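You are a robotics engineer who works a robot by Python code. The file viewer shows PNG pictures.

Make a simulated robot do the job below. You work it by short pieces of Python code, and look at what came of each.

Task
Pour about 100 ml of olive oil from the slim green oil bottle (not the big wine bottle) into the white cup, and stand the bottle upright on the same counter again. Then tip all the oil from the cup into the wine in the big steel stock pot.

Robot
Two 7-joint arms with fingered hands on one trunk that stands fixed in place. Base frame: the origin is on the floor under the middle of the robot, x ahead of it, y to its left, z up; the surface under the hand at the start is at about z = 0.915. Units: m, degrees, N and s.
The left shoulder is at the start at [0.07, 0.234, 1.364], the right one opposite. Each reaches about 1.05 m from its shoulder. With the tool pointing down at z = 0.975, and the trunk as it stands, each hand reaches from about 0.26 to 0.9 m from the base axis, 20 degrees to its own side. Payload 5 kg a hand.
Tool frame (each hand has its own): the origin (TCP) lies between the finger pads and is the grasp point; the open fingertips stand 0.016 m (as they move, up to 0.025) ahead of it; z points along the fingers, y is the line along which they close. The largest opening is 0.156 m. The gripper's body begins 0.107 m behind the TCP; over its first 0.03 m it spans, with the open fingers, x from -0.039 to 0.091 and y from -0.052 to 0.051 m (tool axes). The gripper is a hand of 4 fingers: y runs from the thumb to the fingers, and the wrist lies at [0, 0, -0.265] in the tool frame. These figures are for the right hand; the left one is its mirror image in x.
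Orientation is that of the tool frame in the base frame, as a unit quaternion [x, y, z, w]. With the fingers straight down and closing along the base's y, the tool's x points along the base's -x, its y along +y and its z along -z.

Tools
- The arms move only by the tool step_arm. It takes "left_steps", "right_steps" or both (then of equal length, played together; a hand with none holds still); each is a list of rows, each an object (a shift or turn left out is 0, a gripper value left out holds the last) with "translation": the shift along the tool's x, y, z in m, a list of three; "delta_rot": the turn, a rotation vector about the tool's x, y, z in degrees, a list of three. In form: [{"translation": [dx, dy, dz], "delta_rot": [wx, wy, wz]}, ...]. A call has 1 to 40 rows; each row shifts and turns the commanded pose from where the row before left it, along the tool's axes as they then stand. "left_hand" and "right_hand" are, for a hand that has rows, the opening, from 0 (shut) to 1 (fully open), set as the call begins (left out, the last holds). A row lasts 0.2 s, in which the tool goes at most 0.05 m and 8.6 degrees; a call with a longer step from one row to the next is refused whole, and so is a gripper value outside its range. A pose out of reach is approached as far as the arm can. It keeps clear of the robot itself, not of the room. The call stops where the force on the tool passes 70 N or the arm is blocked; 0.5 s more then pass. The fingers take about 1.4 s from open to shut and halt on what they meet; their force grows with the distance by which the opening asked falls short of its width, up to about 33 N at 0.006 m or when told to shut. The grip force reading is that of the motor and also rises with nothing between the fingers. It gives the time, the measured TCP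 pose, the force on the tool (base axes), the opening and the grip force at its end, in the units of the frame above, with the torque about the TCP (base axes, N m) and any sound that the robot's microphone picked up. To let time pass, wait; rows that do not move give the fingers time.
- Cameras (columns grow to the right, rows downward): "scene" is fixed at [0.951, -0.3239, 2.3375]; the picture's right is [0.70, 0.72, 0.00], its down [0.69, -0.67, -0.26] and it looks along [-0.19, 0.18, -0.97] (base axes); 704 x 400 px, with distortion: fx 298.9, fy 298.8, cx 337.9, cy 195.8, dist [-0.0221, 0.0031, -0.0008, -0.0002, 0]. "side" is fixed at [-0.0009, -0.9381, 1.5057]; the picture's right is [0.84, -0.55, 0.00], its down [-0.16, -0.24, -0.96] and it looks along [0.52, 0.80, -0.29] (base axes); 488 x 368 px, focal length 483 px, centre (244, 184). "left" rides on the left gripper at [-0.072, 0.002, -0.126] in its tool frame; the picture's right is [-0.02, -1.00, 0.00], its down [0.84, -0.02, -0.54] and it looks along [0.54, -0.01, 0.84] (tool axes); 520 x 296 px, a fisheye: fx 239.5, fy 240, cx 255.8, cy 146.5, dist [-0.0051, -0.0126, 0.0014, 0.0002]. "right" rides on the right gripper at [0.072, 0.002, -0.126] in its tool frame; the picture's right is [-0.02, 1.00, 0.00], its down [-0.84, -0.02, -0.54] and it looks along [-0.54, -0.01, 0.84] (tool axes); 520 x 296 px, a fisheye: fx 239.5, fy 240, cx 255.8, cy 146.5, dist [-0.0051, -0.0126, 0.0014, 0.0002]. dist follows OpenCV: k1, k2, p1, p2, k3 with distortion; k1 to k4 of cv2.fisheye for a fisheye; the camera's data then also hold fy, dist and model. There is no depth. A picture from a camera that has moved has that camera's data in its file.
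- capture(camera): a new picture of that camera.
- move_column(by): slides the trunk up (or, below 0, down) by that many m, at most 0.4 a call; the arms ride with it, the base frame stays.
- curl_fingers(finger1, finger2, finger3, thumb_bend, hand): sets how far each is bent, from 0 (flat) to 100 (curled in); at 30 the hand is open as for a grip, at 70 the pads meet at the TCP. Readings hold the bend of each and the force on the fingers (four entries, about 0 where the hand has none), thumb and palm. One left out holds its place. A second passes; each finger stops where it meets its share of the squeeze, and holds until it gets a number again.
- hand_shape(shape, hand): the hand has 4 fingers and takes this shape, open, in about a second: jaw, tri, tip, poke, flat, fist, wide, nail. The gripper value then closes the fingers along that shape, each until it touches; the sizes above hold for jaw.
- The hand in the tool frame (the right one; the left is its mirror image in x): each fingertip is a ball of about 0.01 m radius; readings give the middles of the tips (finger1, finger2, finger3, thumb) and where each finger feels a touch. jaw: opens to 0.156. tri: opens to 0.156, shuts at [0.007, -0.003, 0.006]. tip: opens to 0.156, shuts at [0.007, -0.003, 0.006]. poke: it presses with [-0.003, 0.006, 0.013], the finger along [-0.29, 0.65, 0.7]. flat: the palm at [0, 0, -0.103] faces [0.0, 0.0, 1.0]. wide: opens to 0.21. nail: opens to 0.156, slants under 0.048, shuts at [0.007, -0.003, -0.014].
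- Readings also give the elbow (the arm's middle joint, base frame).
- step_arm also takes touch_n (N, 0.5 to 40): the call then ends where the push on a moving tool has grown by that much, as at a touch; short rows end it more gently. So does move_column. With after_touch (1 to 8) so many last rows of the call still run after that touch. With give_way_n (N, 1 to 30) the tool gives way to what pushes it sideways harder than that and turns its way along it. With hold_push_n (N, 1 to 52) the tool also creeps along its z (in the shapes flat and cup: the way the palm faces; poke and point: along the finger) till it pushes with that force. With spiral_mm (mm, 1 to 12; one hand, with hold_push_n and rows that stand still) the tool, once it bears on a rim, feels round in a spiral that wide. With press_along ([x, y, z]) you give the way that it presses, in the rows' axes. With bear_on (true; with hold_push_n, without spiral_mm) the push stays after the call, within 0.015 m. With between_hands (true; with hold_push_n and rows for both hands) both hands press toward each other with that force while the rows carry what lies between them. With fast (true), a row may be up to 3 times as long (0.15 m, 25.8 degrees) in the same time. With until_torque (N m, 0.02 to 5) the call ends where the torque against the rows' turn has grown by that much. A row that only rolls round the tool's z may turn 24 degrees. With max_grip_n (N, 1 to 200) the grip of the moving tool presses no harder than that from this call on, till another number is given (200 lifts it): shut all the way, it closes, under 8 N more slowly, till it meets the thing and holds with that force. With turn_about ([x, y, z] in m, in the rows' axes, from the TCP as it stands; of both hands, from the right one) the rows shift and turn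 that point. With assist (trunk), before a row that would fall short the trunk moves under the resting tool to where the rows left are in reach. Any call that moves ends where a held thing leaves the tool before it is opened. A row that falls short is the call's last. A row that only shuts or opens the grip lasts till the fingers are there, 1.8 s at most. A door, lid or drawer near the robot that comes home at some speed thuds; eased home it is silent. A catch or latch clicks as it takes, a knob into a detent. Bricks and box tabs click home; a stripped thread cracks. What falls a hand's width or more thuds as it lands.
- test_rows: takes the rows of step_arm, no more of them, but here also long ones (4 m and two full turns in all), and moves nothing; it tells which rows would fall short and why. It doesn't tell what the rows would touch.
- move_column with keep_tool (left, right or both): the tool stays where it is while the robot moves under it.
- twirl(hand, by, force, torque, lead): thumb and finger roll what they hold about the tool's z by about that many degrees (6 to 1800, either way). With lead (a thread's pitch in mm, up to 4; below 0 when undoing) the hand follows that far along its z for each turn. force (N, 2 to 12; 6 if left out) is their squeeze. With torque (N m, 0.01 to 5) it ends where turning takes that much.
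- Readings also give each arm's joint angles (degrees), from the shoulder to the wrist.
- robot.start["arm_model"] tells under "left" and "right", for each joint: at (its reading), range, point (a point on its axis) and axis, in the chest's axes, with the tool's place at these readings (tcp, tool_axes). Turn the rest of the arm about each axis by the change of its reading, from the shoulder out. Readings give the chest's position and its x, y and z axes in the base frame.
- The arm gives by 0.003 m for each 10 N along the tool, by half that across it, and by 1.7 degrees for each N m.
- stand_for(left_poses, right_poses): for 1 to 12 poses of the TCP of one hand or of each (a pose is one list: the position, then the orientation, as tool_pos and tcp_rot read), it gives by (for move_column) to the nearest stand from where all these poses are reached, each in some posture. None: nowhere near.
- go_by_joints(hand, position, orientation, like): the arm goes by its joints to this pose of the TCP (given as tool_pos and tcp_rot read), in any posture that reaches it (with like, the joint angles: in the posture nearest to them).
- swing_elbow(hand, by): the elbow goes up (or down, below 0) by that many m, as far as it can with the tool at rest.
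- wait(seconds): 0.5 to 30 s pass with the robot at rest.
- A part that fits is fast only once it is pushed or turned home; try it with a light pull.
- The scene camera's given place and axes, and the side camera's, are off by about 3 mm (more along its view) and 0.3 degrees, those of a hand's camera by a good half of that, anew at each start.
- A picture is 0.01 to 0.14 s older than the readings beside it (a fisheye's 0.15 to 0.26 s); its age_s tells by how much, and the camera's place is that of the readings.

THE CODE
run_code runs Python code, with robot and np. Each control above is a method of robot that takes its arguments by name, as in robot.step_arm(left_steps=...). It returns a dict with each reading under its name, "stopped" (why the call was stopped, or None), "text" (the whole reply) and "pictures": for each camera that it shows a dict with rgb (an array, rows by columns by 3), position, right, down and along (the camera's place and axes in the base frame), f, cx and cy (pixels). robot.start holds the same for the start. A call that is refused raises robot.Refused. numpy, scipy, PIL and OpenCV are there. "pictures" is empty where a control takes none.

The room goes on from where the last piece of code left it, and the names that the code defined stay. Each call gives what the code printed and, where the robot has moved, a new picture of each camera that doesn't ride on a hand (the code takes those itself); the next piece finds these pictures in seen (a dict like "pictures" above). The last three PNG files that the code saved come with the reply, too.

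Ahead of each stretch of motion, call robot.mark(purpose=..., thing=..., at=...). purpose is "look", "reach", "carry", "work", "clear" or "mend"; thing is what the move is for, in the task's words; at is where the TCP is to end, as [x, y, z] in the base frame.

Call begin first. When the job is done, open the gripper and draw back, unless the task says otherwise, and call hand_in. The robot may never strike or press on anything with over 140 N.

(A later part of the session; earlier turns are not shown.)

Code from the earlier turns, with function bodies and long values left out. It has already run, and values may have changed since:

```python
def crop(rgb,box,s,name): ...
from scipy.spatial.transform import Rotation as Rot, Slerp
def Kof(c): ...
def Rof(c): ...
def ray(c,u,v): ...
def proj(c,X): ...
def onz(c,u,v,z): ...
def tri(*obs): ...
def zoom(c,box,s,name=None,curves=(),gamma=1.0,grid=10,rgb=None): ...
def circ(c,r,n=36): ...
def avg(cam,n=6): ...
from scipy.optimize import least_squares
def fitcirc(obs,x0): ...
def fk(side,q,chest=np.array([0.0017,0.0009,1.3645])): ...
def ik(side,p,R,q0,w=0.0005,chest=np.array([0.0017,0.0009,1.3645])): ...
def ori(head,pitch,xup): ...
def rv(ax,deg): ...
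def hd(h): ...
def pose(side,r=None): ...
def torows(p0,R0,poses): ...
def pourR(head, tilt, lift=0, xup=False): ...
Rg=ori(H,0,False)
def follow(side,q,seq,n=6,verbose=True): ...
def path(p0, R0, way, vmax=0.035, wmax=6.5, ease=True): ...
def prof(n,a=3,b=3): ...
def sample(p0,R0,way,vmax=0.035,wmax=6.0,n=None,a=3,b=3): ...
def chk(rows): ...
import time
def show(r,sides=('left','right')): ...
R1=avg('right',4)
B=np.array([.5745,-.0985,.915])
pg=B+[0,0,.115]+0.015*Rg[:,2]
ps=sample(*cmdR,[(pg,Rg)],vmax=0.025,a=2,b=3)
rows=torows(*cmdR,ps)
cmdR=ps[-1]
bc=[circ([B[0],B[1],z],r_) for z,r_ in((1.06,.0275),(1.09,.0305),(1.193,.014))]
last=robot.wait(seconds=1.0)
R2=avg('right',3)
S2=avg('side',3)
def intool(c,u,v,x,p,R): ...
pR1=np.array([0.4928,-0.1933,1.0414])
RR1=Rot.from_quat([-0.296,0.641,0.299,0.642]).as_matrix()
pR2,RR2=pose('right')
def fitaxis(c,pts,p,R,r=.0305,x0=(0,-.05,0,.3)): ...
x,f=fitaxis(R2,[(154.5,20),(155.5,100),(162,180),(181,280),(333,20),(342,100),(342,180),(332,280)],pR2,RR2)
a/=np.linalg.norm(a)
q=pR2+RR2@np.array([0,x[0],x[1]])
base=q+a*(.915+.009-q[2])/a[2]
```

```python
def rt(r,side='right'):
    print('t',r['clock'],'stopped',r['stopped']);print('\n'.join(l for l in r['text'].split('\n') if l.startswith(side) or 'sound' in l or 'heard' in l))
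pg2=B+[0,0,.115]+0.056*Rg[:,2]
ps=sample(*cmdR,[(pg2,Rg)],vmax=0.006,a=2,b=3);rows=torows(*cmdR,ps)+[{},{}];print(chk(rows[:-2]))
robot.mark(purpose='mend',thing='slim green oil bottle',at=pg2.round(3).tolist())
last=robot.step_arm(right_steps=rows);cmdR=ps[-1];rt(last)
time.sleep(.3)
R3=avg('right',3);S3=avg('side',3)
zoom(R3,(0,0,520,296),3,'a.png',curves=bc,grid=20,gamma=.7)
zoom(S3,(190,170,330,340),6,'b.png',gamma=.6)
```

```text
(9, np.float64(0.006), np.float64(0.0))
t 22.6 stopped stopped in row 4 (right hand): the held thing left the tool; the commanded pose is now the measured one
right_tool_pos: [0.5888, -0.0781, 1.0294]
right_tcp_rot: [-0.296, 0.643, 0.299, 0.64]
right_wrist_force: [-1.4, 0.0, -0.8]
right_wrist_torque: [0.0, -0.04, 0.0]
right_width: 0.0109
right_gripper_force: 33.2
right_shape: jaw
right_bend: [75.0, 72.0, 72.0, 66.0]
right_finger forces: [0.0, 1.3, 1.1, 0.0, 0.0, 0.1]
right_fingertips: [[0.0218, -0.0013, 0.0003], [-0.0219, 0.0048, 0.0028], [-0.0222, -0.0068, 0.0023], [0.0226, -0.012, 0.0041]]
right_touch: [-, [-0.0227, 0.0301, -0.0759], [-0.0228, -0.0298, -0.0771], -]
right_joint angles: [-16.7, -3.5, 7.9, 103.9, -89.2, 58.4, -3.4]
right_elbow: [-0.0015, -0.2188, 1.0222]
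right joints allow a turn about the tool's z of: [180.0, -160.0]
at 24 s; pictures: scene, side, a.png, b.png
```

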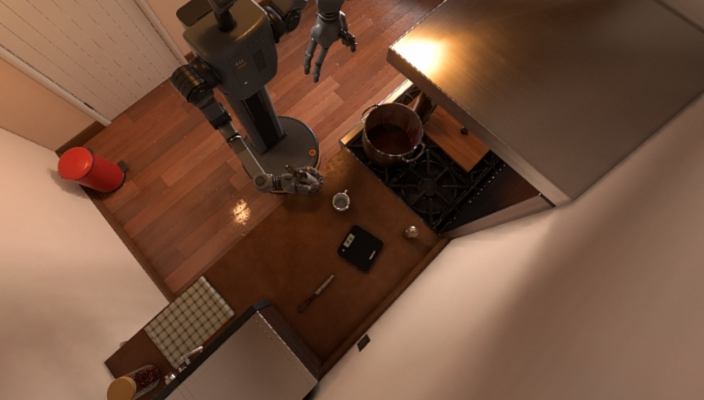

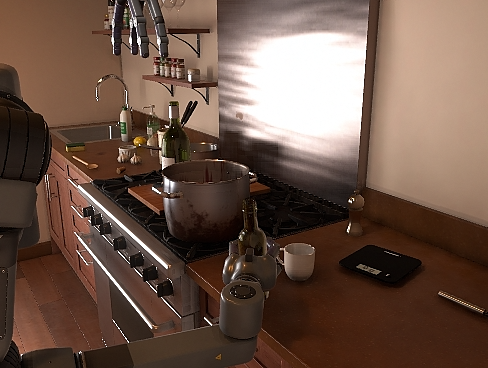

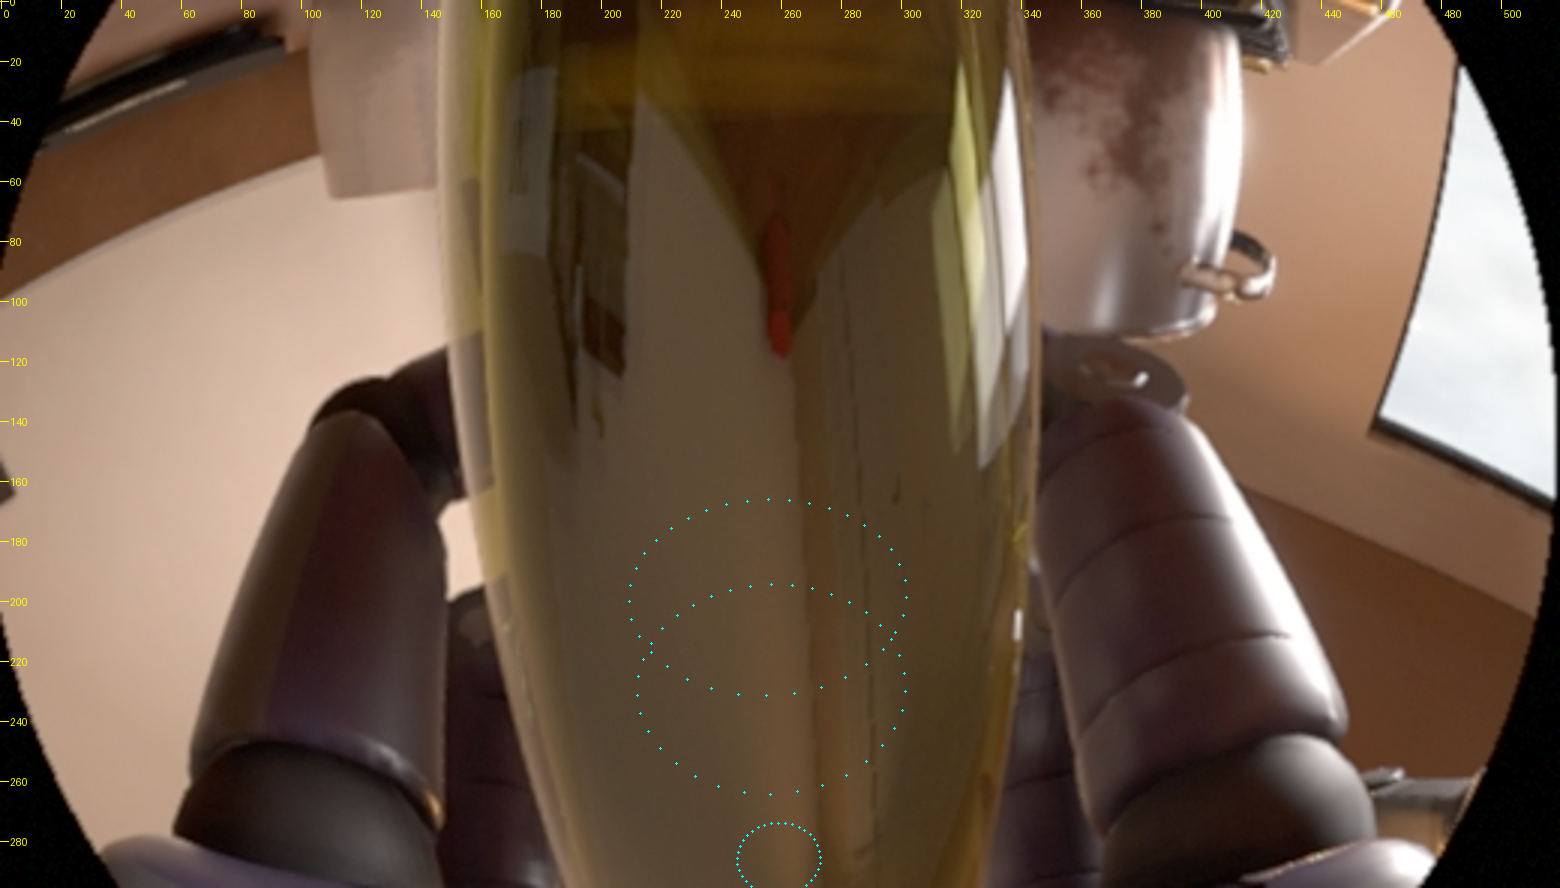

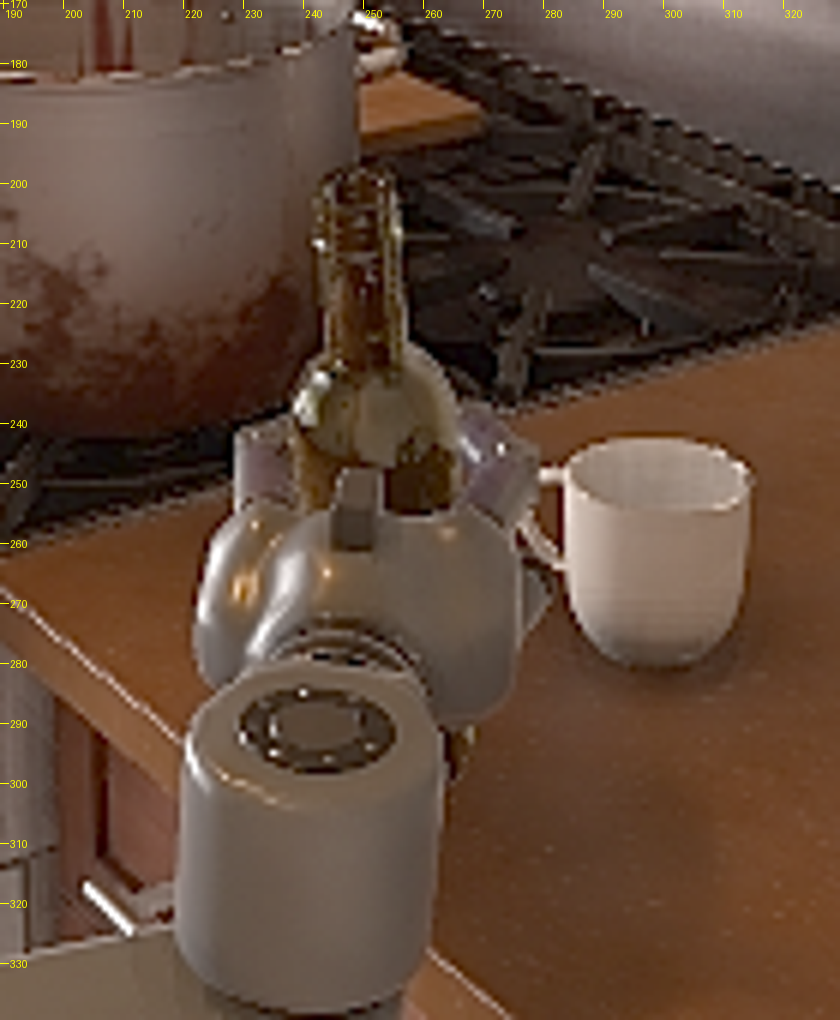

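```python
cmdR=pose('right')
ps=sample(*cmdR,[(pg2,Rg)],vmax=0.006,a=2,b=3);rows=torows(*cmdR,ps)+[{},{}];print(chk(rows[:-2]))
last=robot.step_arm(right_steps=rows);cmdR=ps[-1] if last['stopped'] is None else pose('right');rt(last)
time.sleep(.3)
R3=avg('right',3);S3=avg('side',3)
zoom(R3,(0,0,520,296),3,'a.png',curves=bc,grid=20,gamma=.7)
zoom(S3,(190,170,330,340),6,'b.png',gamma=.6)
```

```text
(8, np.float64(0.005), np.float64(0.1))
t 28.5 stopped None
right_tool_pos: [0.6129, -0.0568, 1.0305]
right_tcp_rot: [-0.297, 0.642, 0.3, 0.64]
right_wrist_force: [0.0, -1.3, -0.3]
right_mean force: [0.13, -0.42, 0.04]
right_wrist_torque: [0.04, -0.01, 0.02]
right_width: 0.0
right_gripper_force: 33.1
right_shape: jaw
right_bend: [72.0, 71.0, 71.0, 71.0]
right_finger forces: [0.1, 0.1, 1.2, 0.0, 0.0, 0.0]
right_fingertips: [[0.0216, 0.0052, 0.0059], [-0.0219, 0.0053, 0.006], [-0.0221, -0.0074, 0.0055], [0.0223, -0.0084, 0.0054]]
right_touch: [-, -, [-0.0216, -0.0318, -0.0567], -]
right_joint angles: [-13.5, -4.2, 5.6, 101.2, -91.0, 56.2, -2.9]
right_elbow: [0.0186, -0.2126, 1.0145]
right joints allow a turn about the tool's z of: [170.0, -160.0]
at 29 s; pictures: scene, side, a.png, b.png
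```

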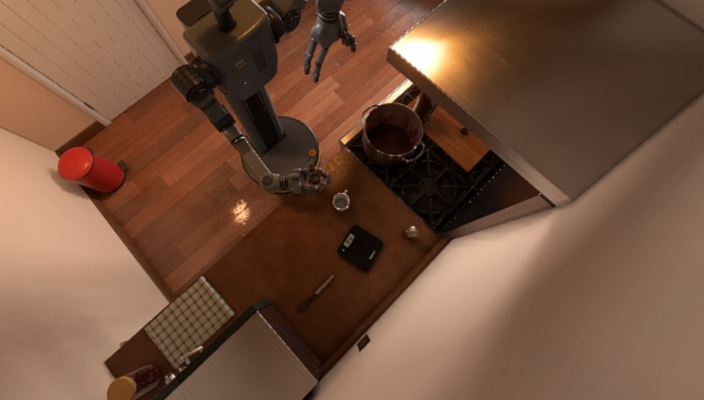

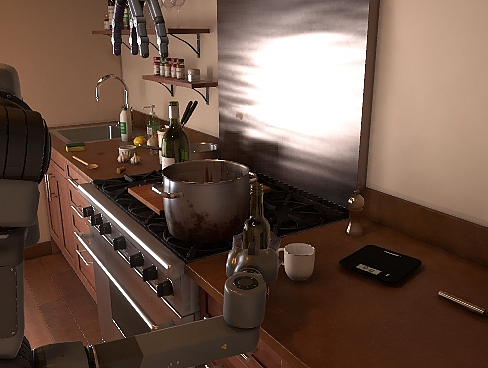

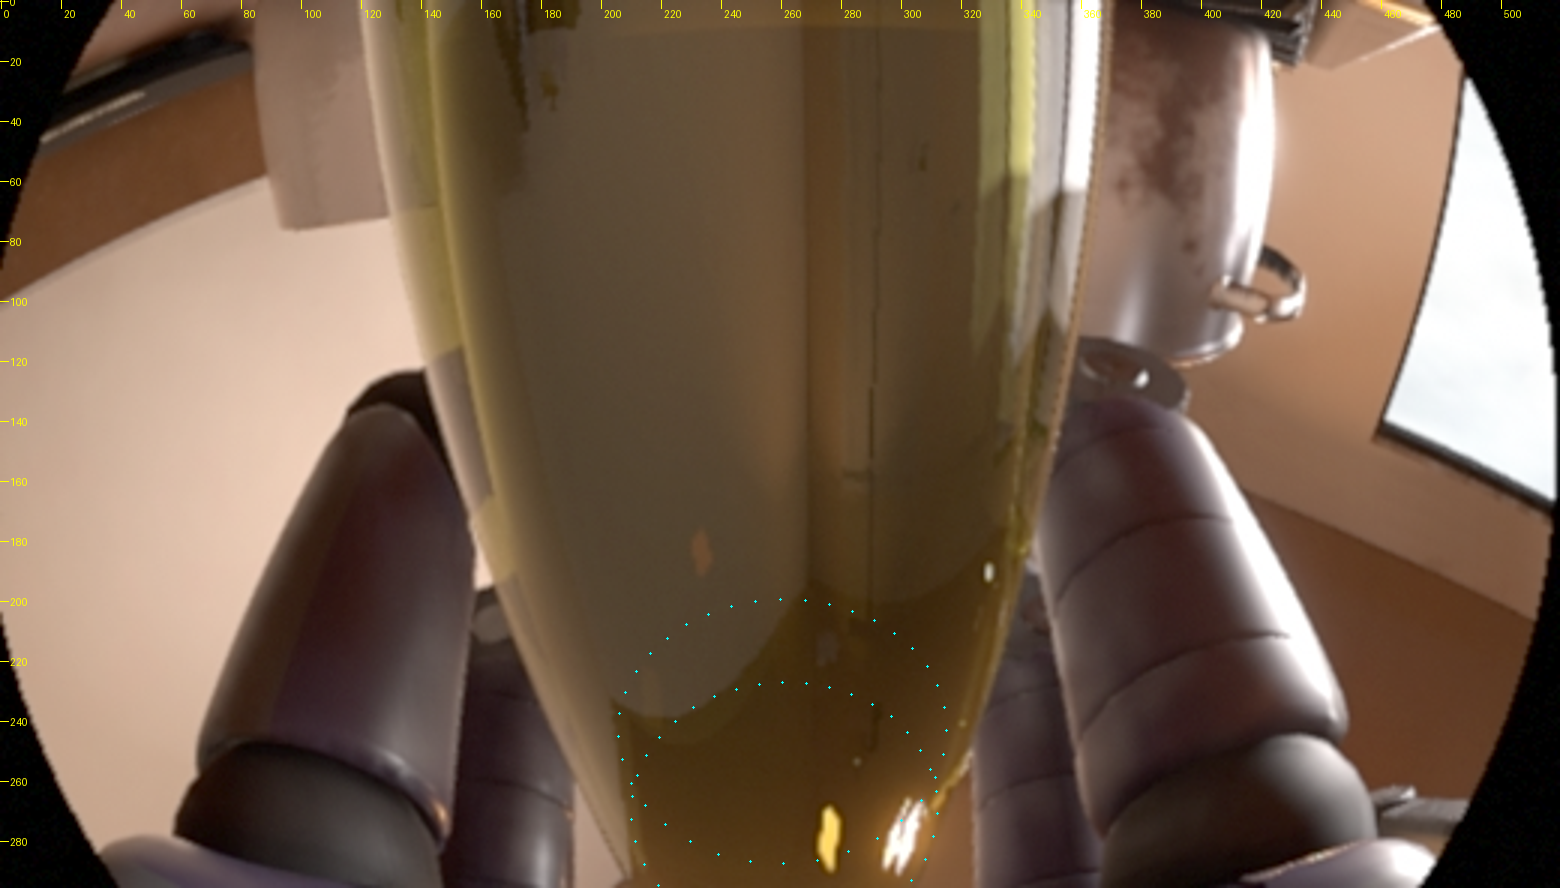

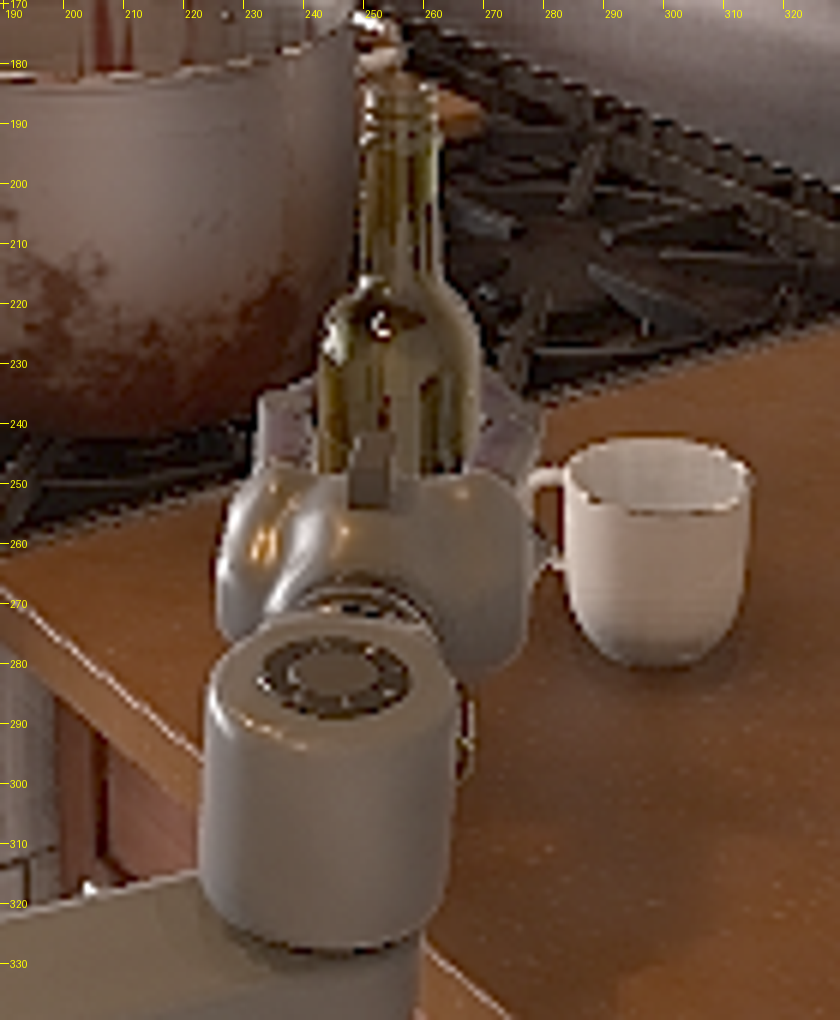

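```python
last=robot.curl_fingers(finger1=90,finger2=90,finger3=90,thumb_bend=90,hand='right');rt(last)
time.sleep(.3)
R3=avg('right',3);S3=avg('side',3)
zoom(R3,(0,0,520,296),2,'a.png',grid=20,gamma=.7)
zoom(avg('scene',3),(270,140,370,220),8,'b.png',gamma=.6)
```

```text
t 29.8 stopped None
right_tool_pos: [0.613, -0.057, 1.0301]
right_tcp_rot: [-0.303, 0.638, 0.297, 0.642]
right_wrist_force: [3.4, -0.8, 0.3]
right_mean force: [1.57, 0.28, 0.37]
right_wrist_torque: [-0.24, -0.39, 0.2]
right_width: 0.0151
right_gripper_force: 26.3
right_shape: fingers
right_bend: [65.0, 72.0, 70.0, 92.0]
right_finger forces: [5.7, 18.5, 0.1, 0.0, 27.0, 0.0]
right_fingertips: [[0.0225, 0.018, 0.0076], [-0.0219, 0.0042, 0.004], [-0.0217, -0.01, 0.0058], [0.0222, 0.0225, -0.0221]]
right_touch: [[0.0228, 0.0327, -0.0788], [-0.0226, 0.0306, -0.0788], -, [0.0216, -0.0267, -0.0763]]
right_joint angles: [-13.1, -4.0, 5.7, 100.8, -90.6, 56.6, -3.9]
right_elbow: [0.0214, -0.2134, 1.0125]
at 30 s; pictures: scene, side, a.png, b.png
```

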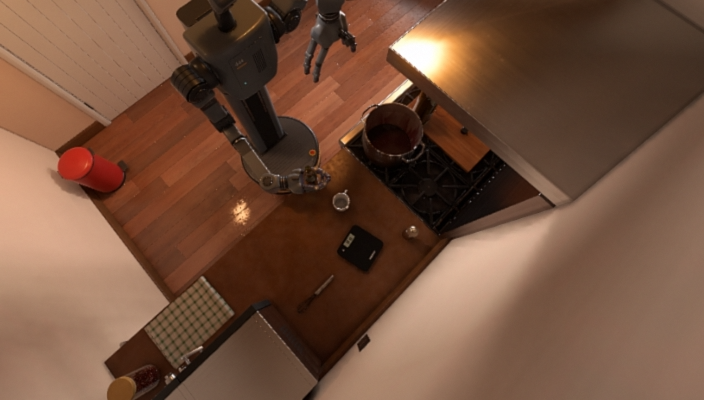

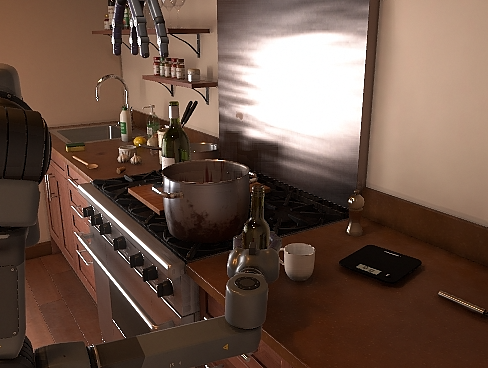

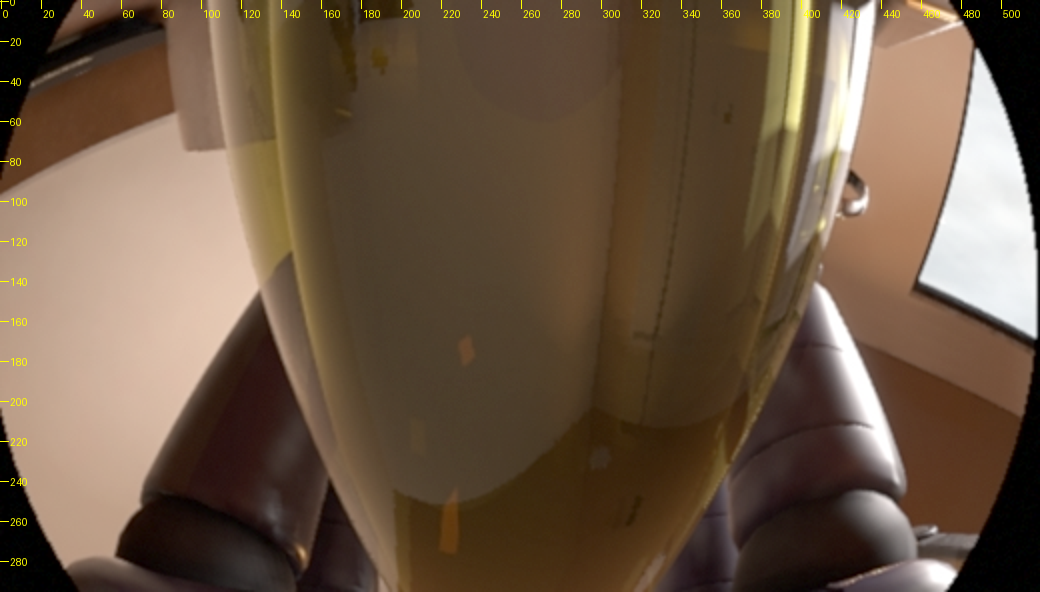

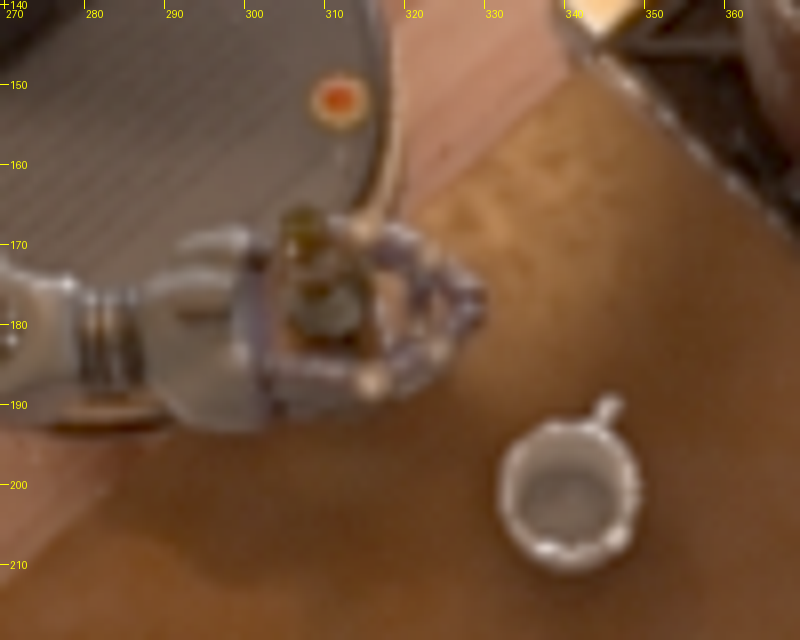

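```python
last=robot.wait(seconds=0.6);rt(last)
R3=avg('right',3);S3=avg('side',3)
zoom(R3,(0,0,520,296),3,'a.png',grid=20,gamma=.7)
zoom(S3,(190,170,330,340),6,'b.png',gamma=.6)
```

```text
t 30.4 stopped None
right_tool_pos: [0.6127, -0.0567, 1.0301]
right_tcp_rot: [-0.304, 0.638, 0.296, 0.643]
right_wrist_force: [3.3, -1.7, 0.3]
right_mean force: [2.61, -0.79, 0.49]
right_wrist_torque: [-0.24, -0.38, 0.23]
right_width: 0.0157
right_gripper_force: 25.4
right_shape: fingers
right_bend: [65.0, 72.0, 70.0, 93.0]
right_finger forces: [5.1, 18.5, 0.0, 0.0, 26.5, 0.0]
right_fingertips: [[0.0221, 0.0193, 0.0083], [-0.0219, 0.0042, 0.004], [-0.0217, -0.01, 0.0058], [0.0224, 0.0242, -0.024]]
right_touch: [[0.0238, 0.0336, -0.0795], [-0.0226, 0.0308, -0.0787], -, [0.0222, -0.0274, -0.0752]]
right_joint angles: [-13.1, -3.9, 5.7, 100.8, -90.6, 56.7, -4.0]
right_elbow: [0.0214, -0.2134, 1.0125]
at 30 s; pictures: scene, side, a.png, b.png
```

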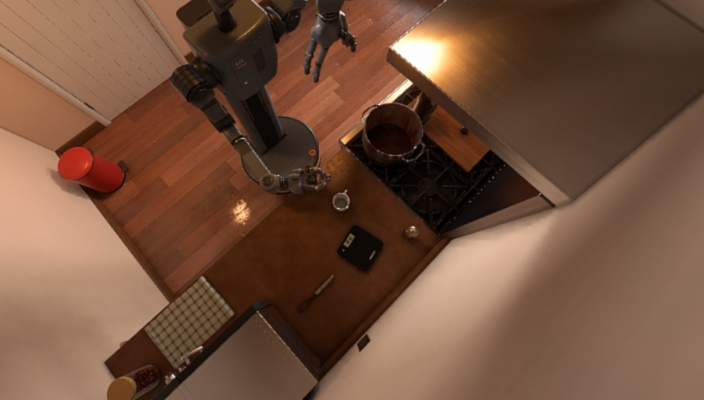

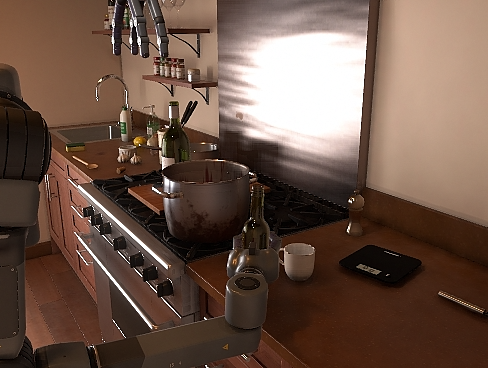

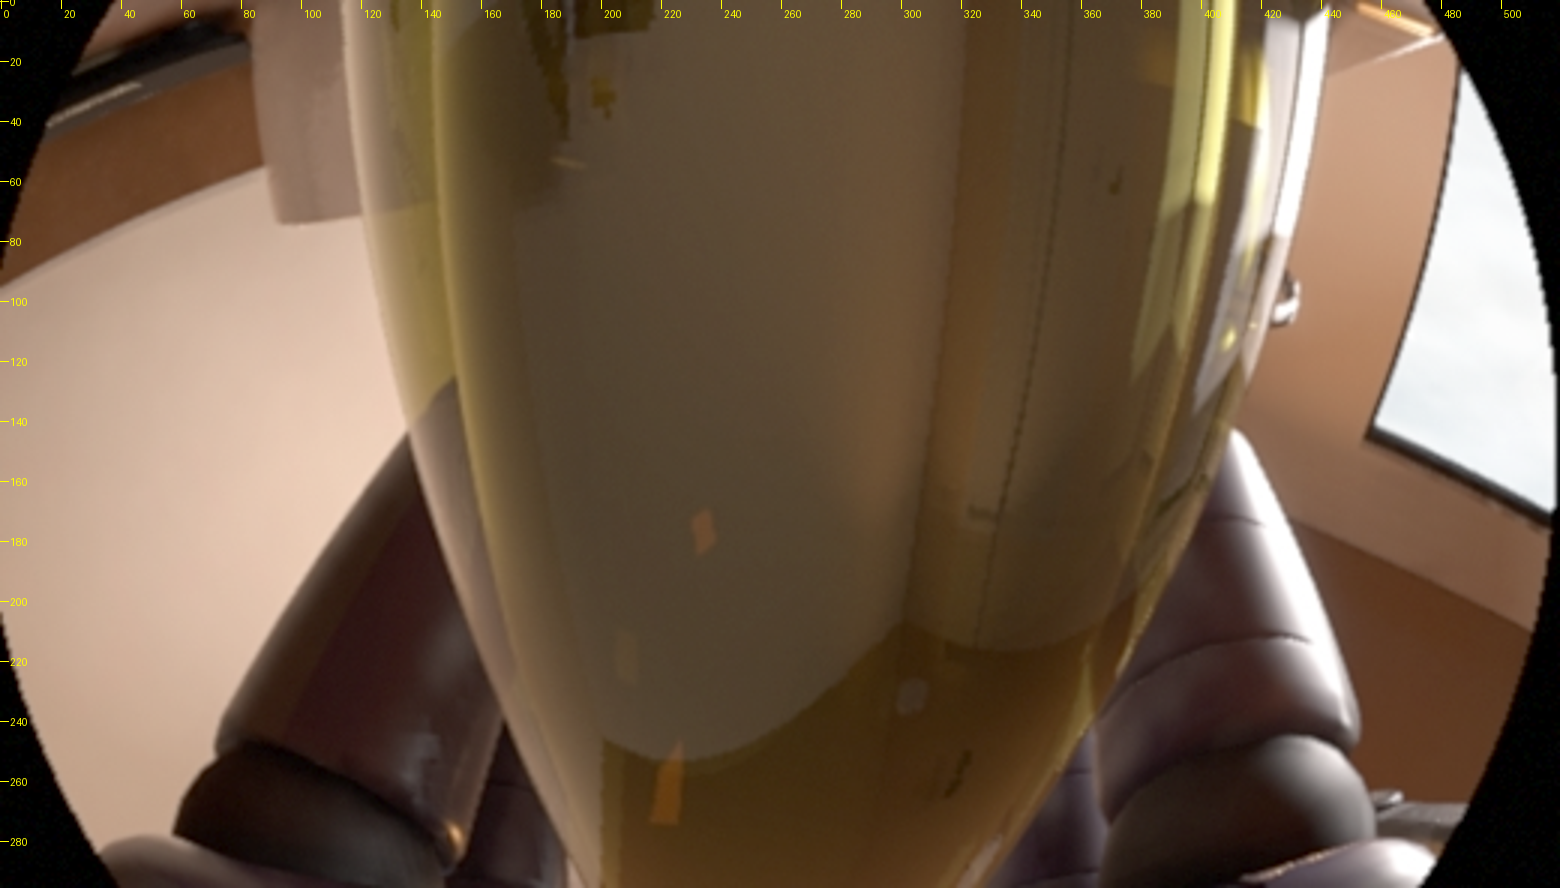

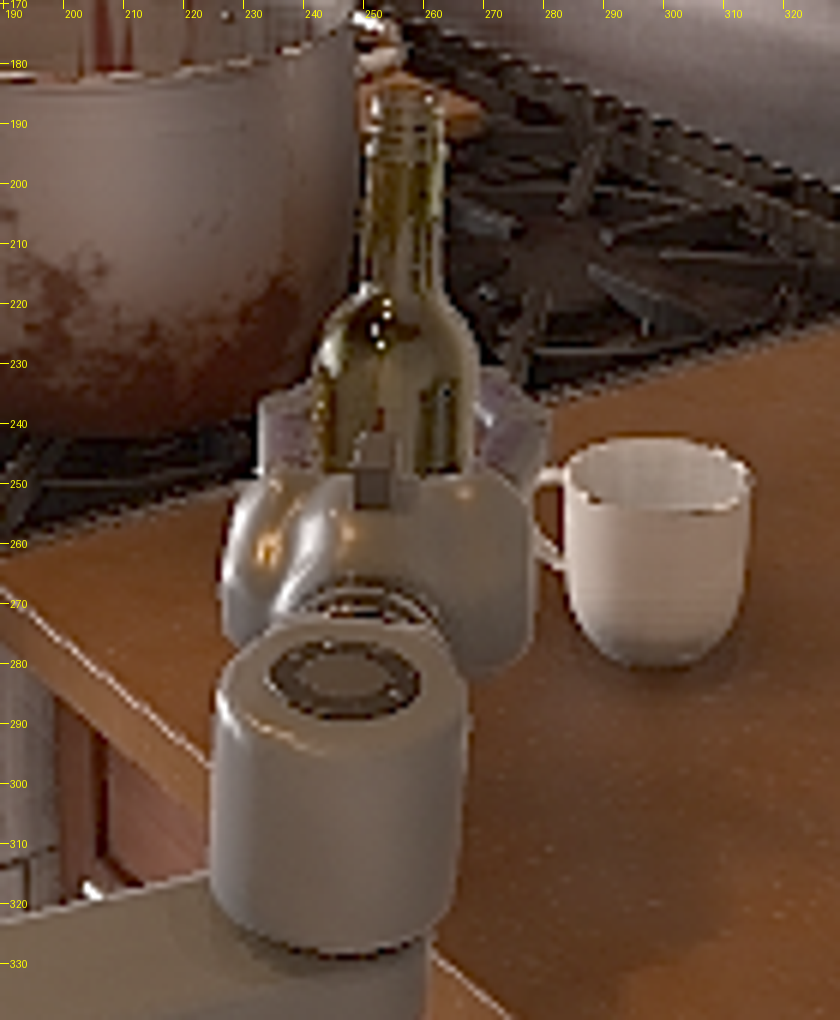

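```python
last=robot.curl_fingers(finger3=92,hand='right');rt(last)
time.sleep(.3)
R3=avg('right',3);S3=avg('side',3)
zoom(R3,(0,0,520,296),2,'a.png',grid=20,gamma=.7)
zoom(avg('scene',3),(270,140,370,220),8,'b.png',gamma=.6)
```

```text
t 31.3 stopped None
right_tool_pos: [0.6127, -0.0566, 1.0301]
right_tcp_rot: [-0.305, 0.638, 0.297, 0.642]
right_wrist_force: [3.3, -0.2, 1.0]
right_mean force: [2.61, -0.83, 0.49]
right_wrist_torque: [-0.26, -0.37, 0.23]
right_width: 0.0167
right_gripper_force: 26.7
right_shape: fingers
right_bend: [65.0, 72.0, 70.0, 93.0]
right_finger forces: [6.1, 18.8, 0.0, 0.0, 27.7, 0.0]
right_fingertips: [[0.0221, 0.0193, 0.0083], [-0.0219, 0.0042, 0.004], [-0.0217, -0.0096, 0.0063], [0.022, 0.0235, -0.023]]
right_touch: [[0.0227, 0.0331, -0.0789], [-0.0217, 0.0311, -0.0792], -, [0.0224, -0.0262, -0.075]]
right_joint angles: [-13.2, -3.9, 5.7, 100.8, -90.6, 56.7, -4.0]
right_elbow: [0.0214, -0.2134, 1.0125]
at 31 s; pictures: scene, side, a.png, b.png
```

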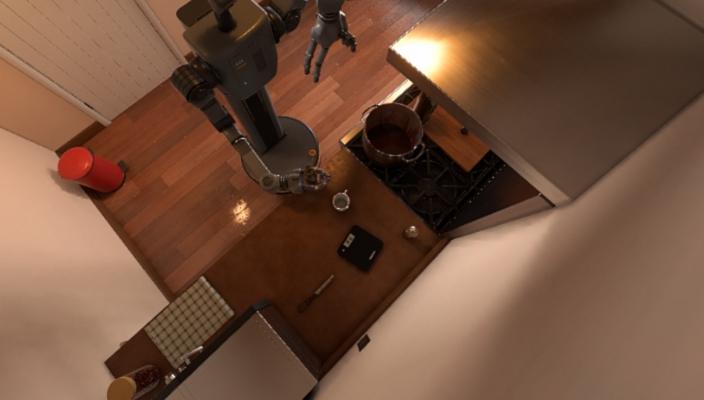

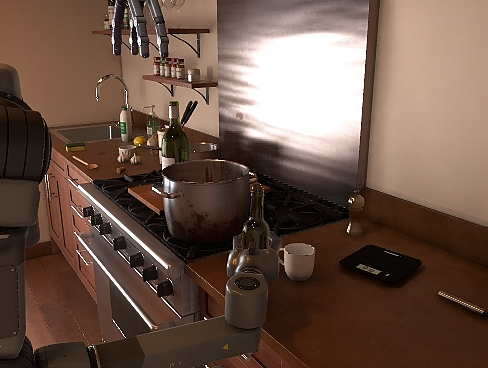

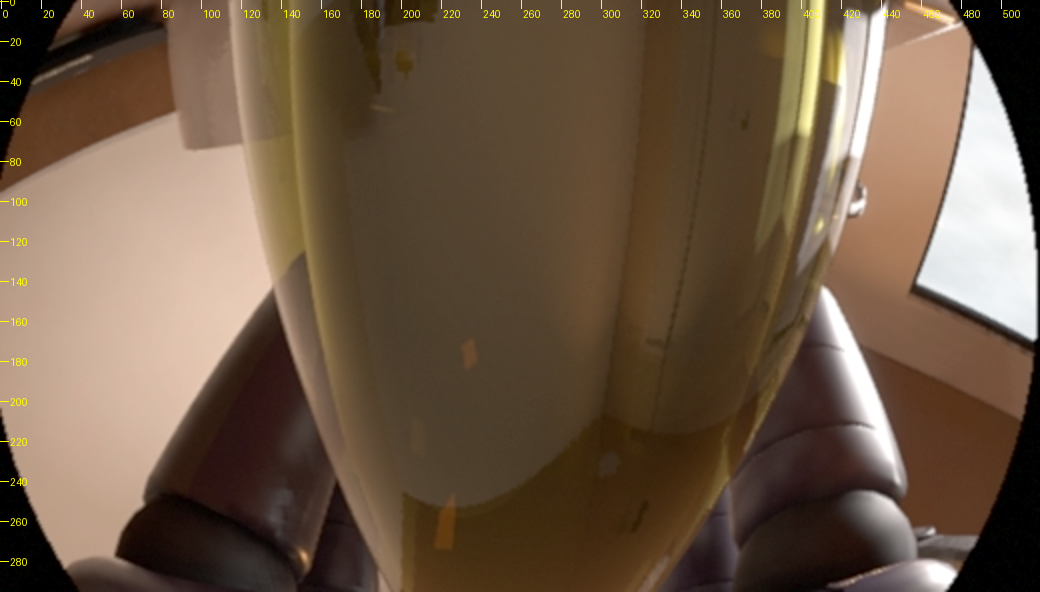

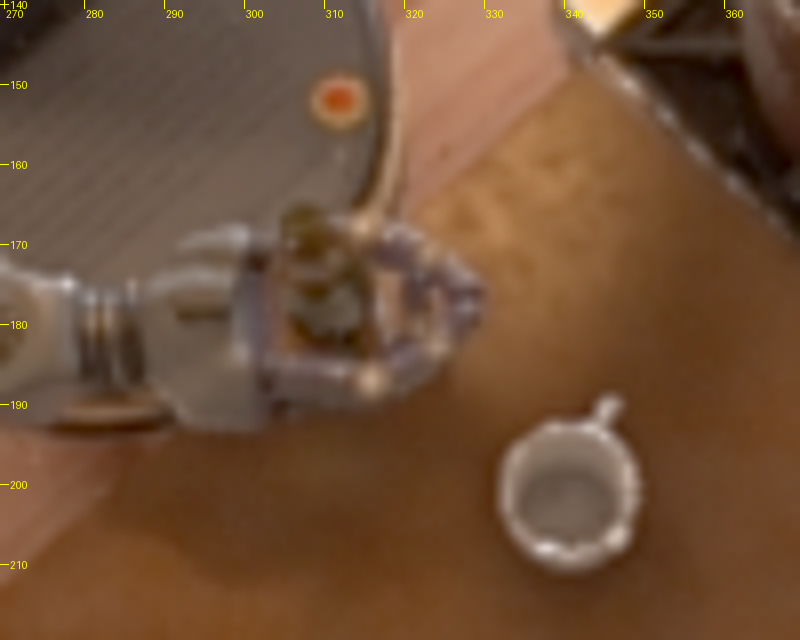

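```python
def gs(r,side='right'):
    print('t',r['clock'],r['stopped'],'bend',r[side+'_bend'],'ff',r[side+'_finger forces'],'touch',r.get(side+'_touch'),'F',r.get(side+'_mean force'),'T',r[side+'_wrist_torque'])
last=robot.curl_fingers(finger2=62,hand='right');gs(last)
last=robot.curl_fingers(finger3=94,hand='right');gs(last)
if last['right_bend'][2]>82:
    last=robot.curl_fingers(finger2=90,hand='right')
rt(last)
time.sleep(.3)
R3=avg('right',3);S3=avg('side',3)
zoom(R3,(0,0,520,296),2,'a.png',grid=20,gamma=.7)
zoom(avg('scene',3),(270,140,370,220),8,'b.png',gamma=.6)
```

```text
t 32.6 None bend [64.0, 59.0, 81.0, 93.0] ff [7.2, 0.0, 0.9, 0.1, 8.4, 0.0] touch [[0.0228, 0.0342, -0.0787], None, [-0.0221, -0.026, -0.077], [0.0221, -0.0271, -0.0745]] F [1.1, 0.05, 0.02] T [-0.01, -0.17, 0.09]
t 33.4 None bend [64.0, 62.0, 84.0, 96.0] ff [10.9, 0.8, 0.8, 0.1, 11.2, 0.0] touch [[0.0219, 0.0344, -0.0788], [-0.0224, 0.0339, -0.0786], [-0.0218, -0.0255, -0.0764], [0.0218, -0.0247, -0.0727]] F [0.71, 0.25, -0.26] T [-0.05, -0.13, 0.04]
t 34.3 stopped None
right_tool_pos: [0.6115, -0.0561, 1.03]
right_tcp_rot: [-0.3, 0.64, 0.298, 0.642]
right_wrist_force: [0.6, 0.1, -0.6]
right_mean force: [0.44, 0.37, 0.02]
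right_wrist_torque: [-0.06, -0.14, 0.02]
right_width: 0.0193
right_gripper_force: 10.0
right_shape: fingers
right_bend: [64.0, 66.0, 85.0, 95.0]
right_finger forces: [7.6, 2.3, 0.4, 0.0, 10.2, 0.1]
right_fingertips: [[0.0219, 0.0214, 0.0085], [-0.0216, 0.0179, 0.0054], [-0.0218, 0.0175, -0.0195], [0.0222, 0.0259, -0.0251]]
right_touch: [[0.0225, 0.0353, -0.0796], [-0.0228, 0.0343, -0.079], [-0.0218, -0.0263, -0.0769], [0.022, -0.0262, -0.0746]]
right_joint angles: [-13.4, -4.1, 5.6, 101.0, -90.7, 56.4, -3.6]
right_elbow: [0.0193, -0.2123, 1.0137]
at 34 s; pictures: scene, side, a.png, b.png
```

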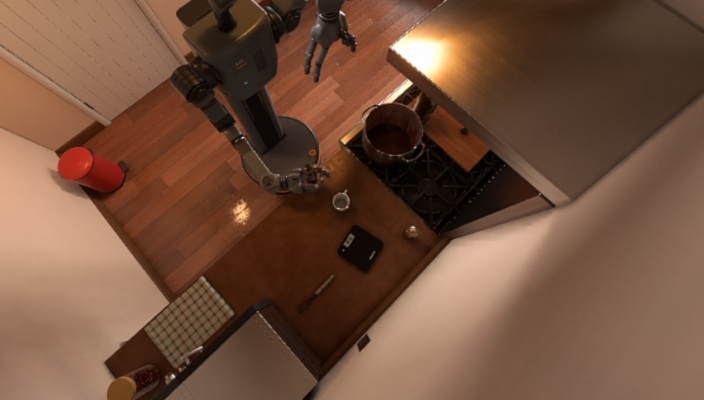

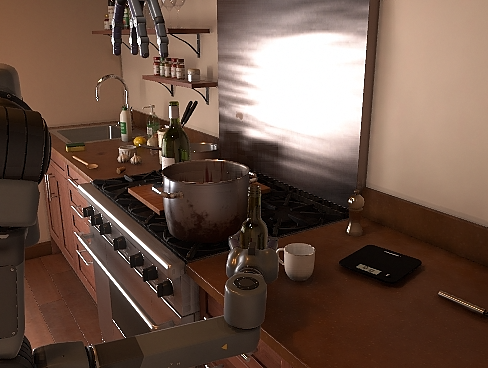

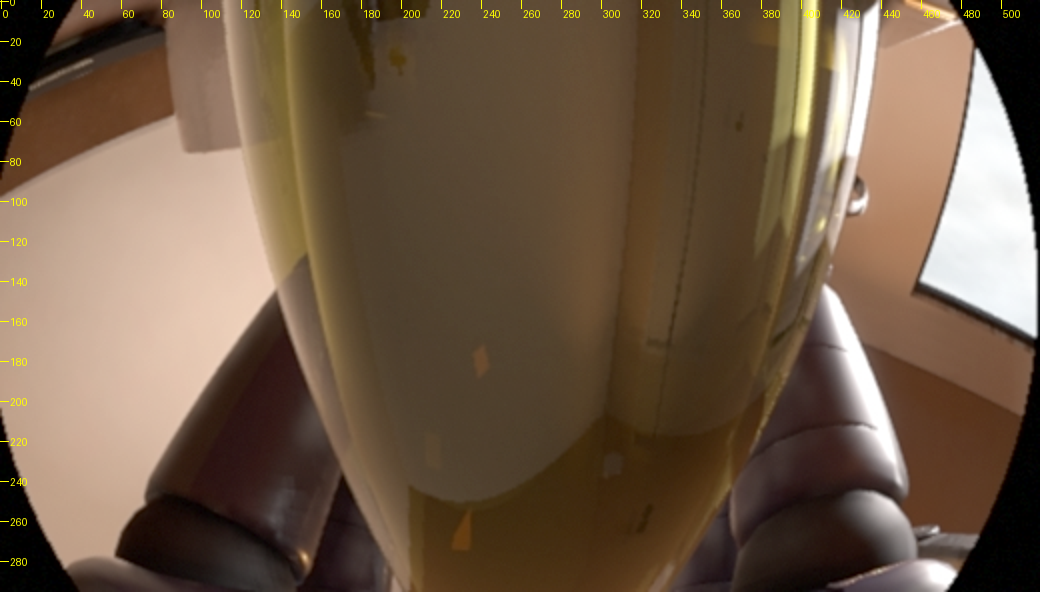

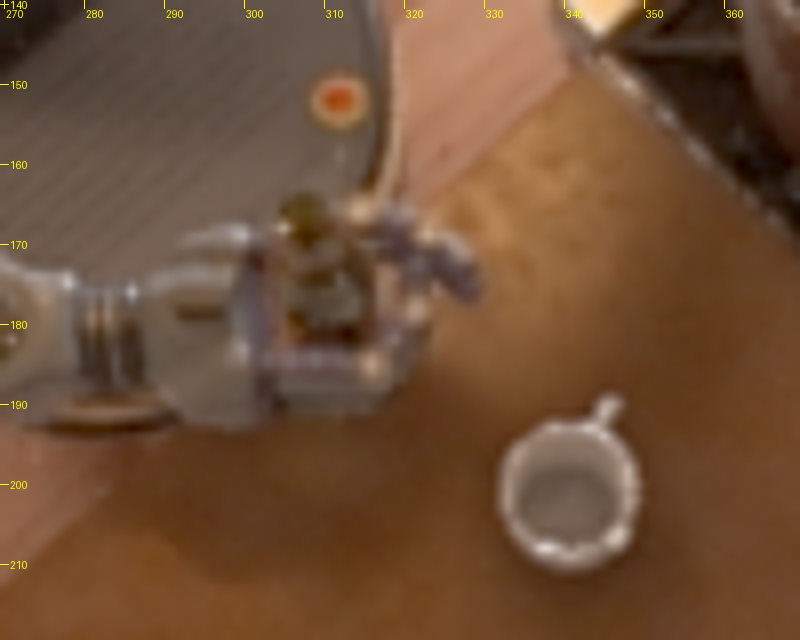

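```python
last=robot.curl_fingers(finger3=100,thumb_bend=100,hand='right');rt(last)
time.sleep(.3)
R3=avg('right',3);S3=avg('side',3)
zoom(R3,(0,0,520,296),3,'a.png',grid=20,gamma=.7)
zoom(S3,(190,170,330,340),6,'b.png',gamma=.6)
```

```text
t 35.4 stopped None
right_tool_pos: [0.6116, -0.0565, 1.0304]
right_tcp_rot: [-0.301, 0.639, 0.299, 0.642]
right_wrist_force: [3.1, 0.6, 0.2]
right_mean force: [1.36, 0.33, 0.12]
right_wrist_torque: [-0.15, -0.27, 0.17]
right_width: 0.023
right_gripper_force: 25.6
right_shape: fingers
right_bend: [61.0, 66.0, 94.0, 99.0]
right_finger forces: [10.5, 9.7, 9.8, 0.1, 21.4, 0.0]
right_fingertips: [[0.0218, 0.0253, 0.0091], [-0.0222, 0.0184, 0.0054], [-0.0221, 0.0269, -0.0374], [0.0219, 0.0308, -0.0284]]
right_touch: [[0.0224, 0.0357, -0.0795], [-0.0222, 0.0353, -0.0795], [-0.0224, -0.0069, -0.0433], [0.0212, -0.0242, -0.068]]
right_joint angles: [-13.3, -4.1, 5.6, 100.8, -90.6, 56.5, -3.7]
right_elbow: [0.0193, -0.2123, 1.0137]
at 35 s; pictures: scene, side, a.png, b.png
```

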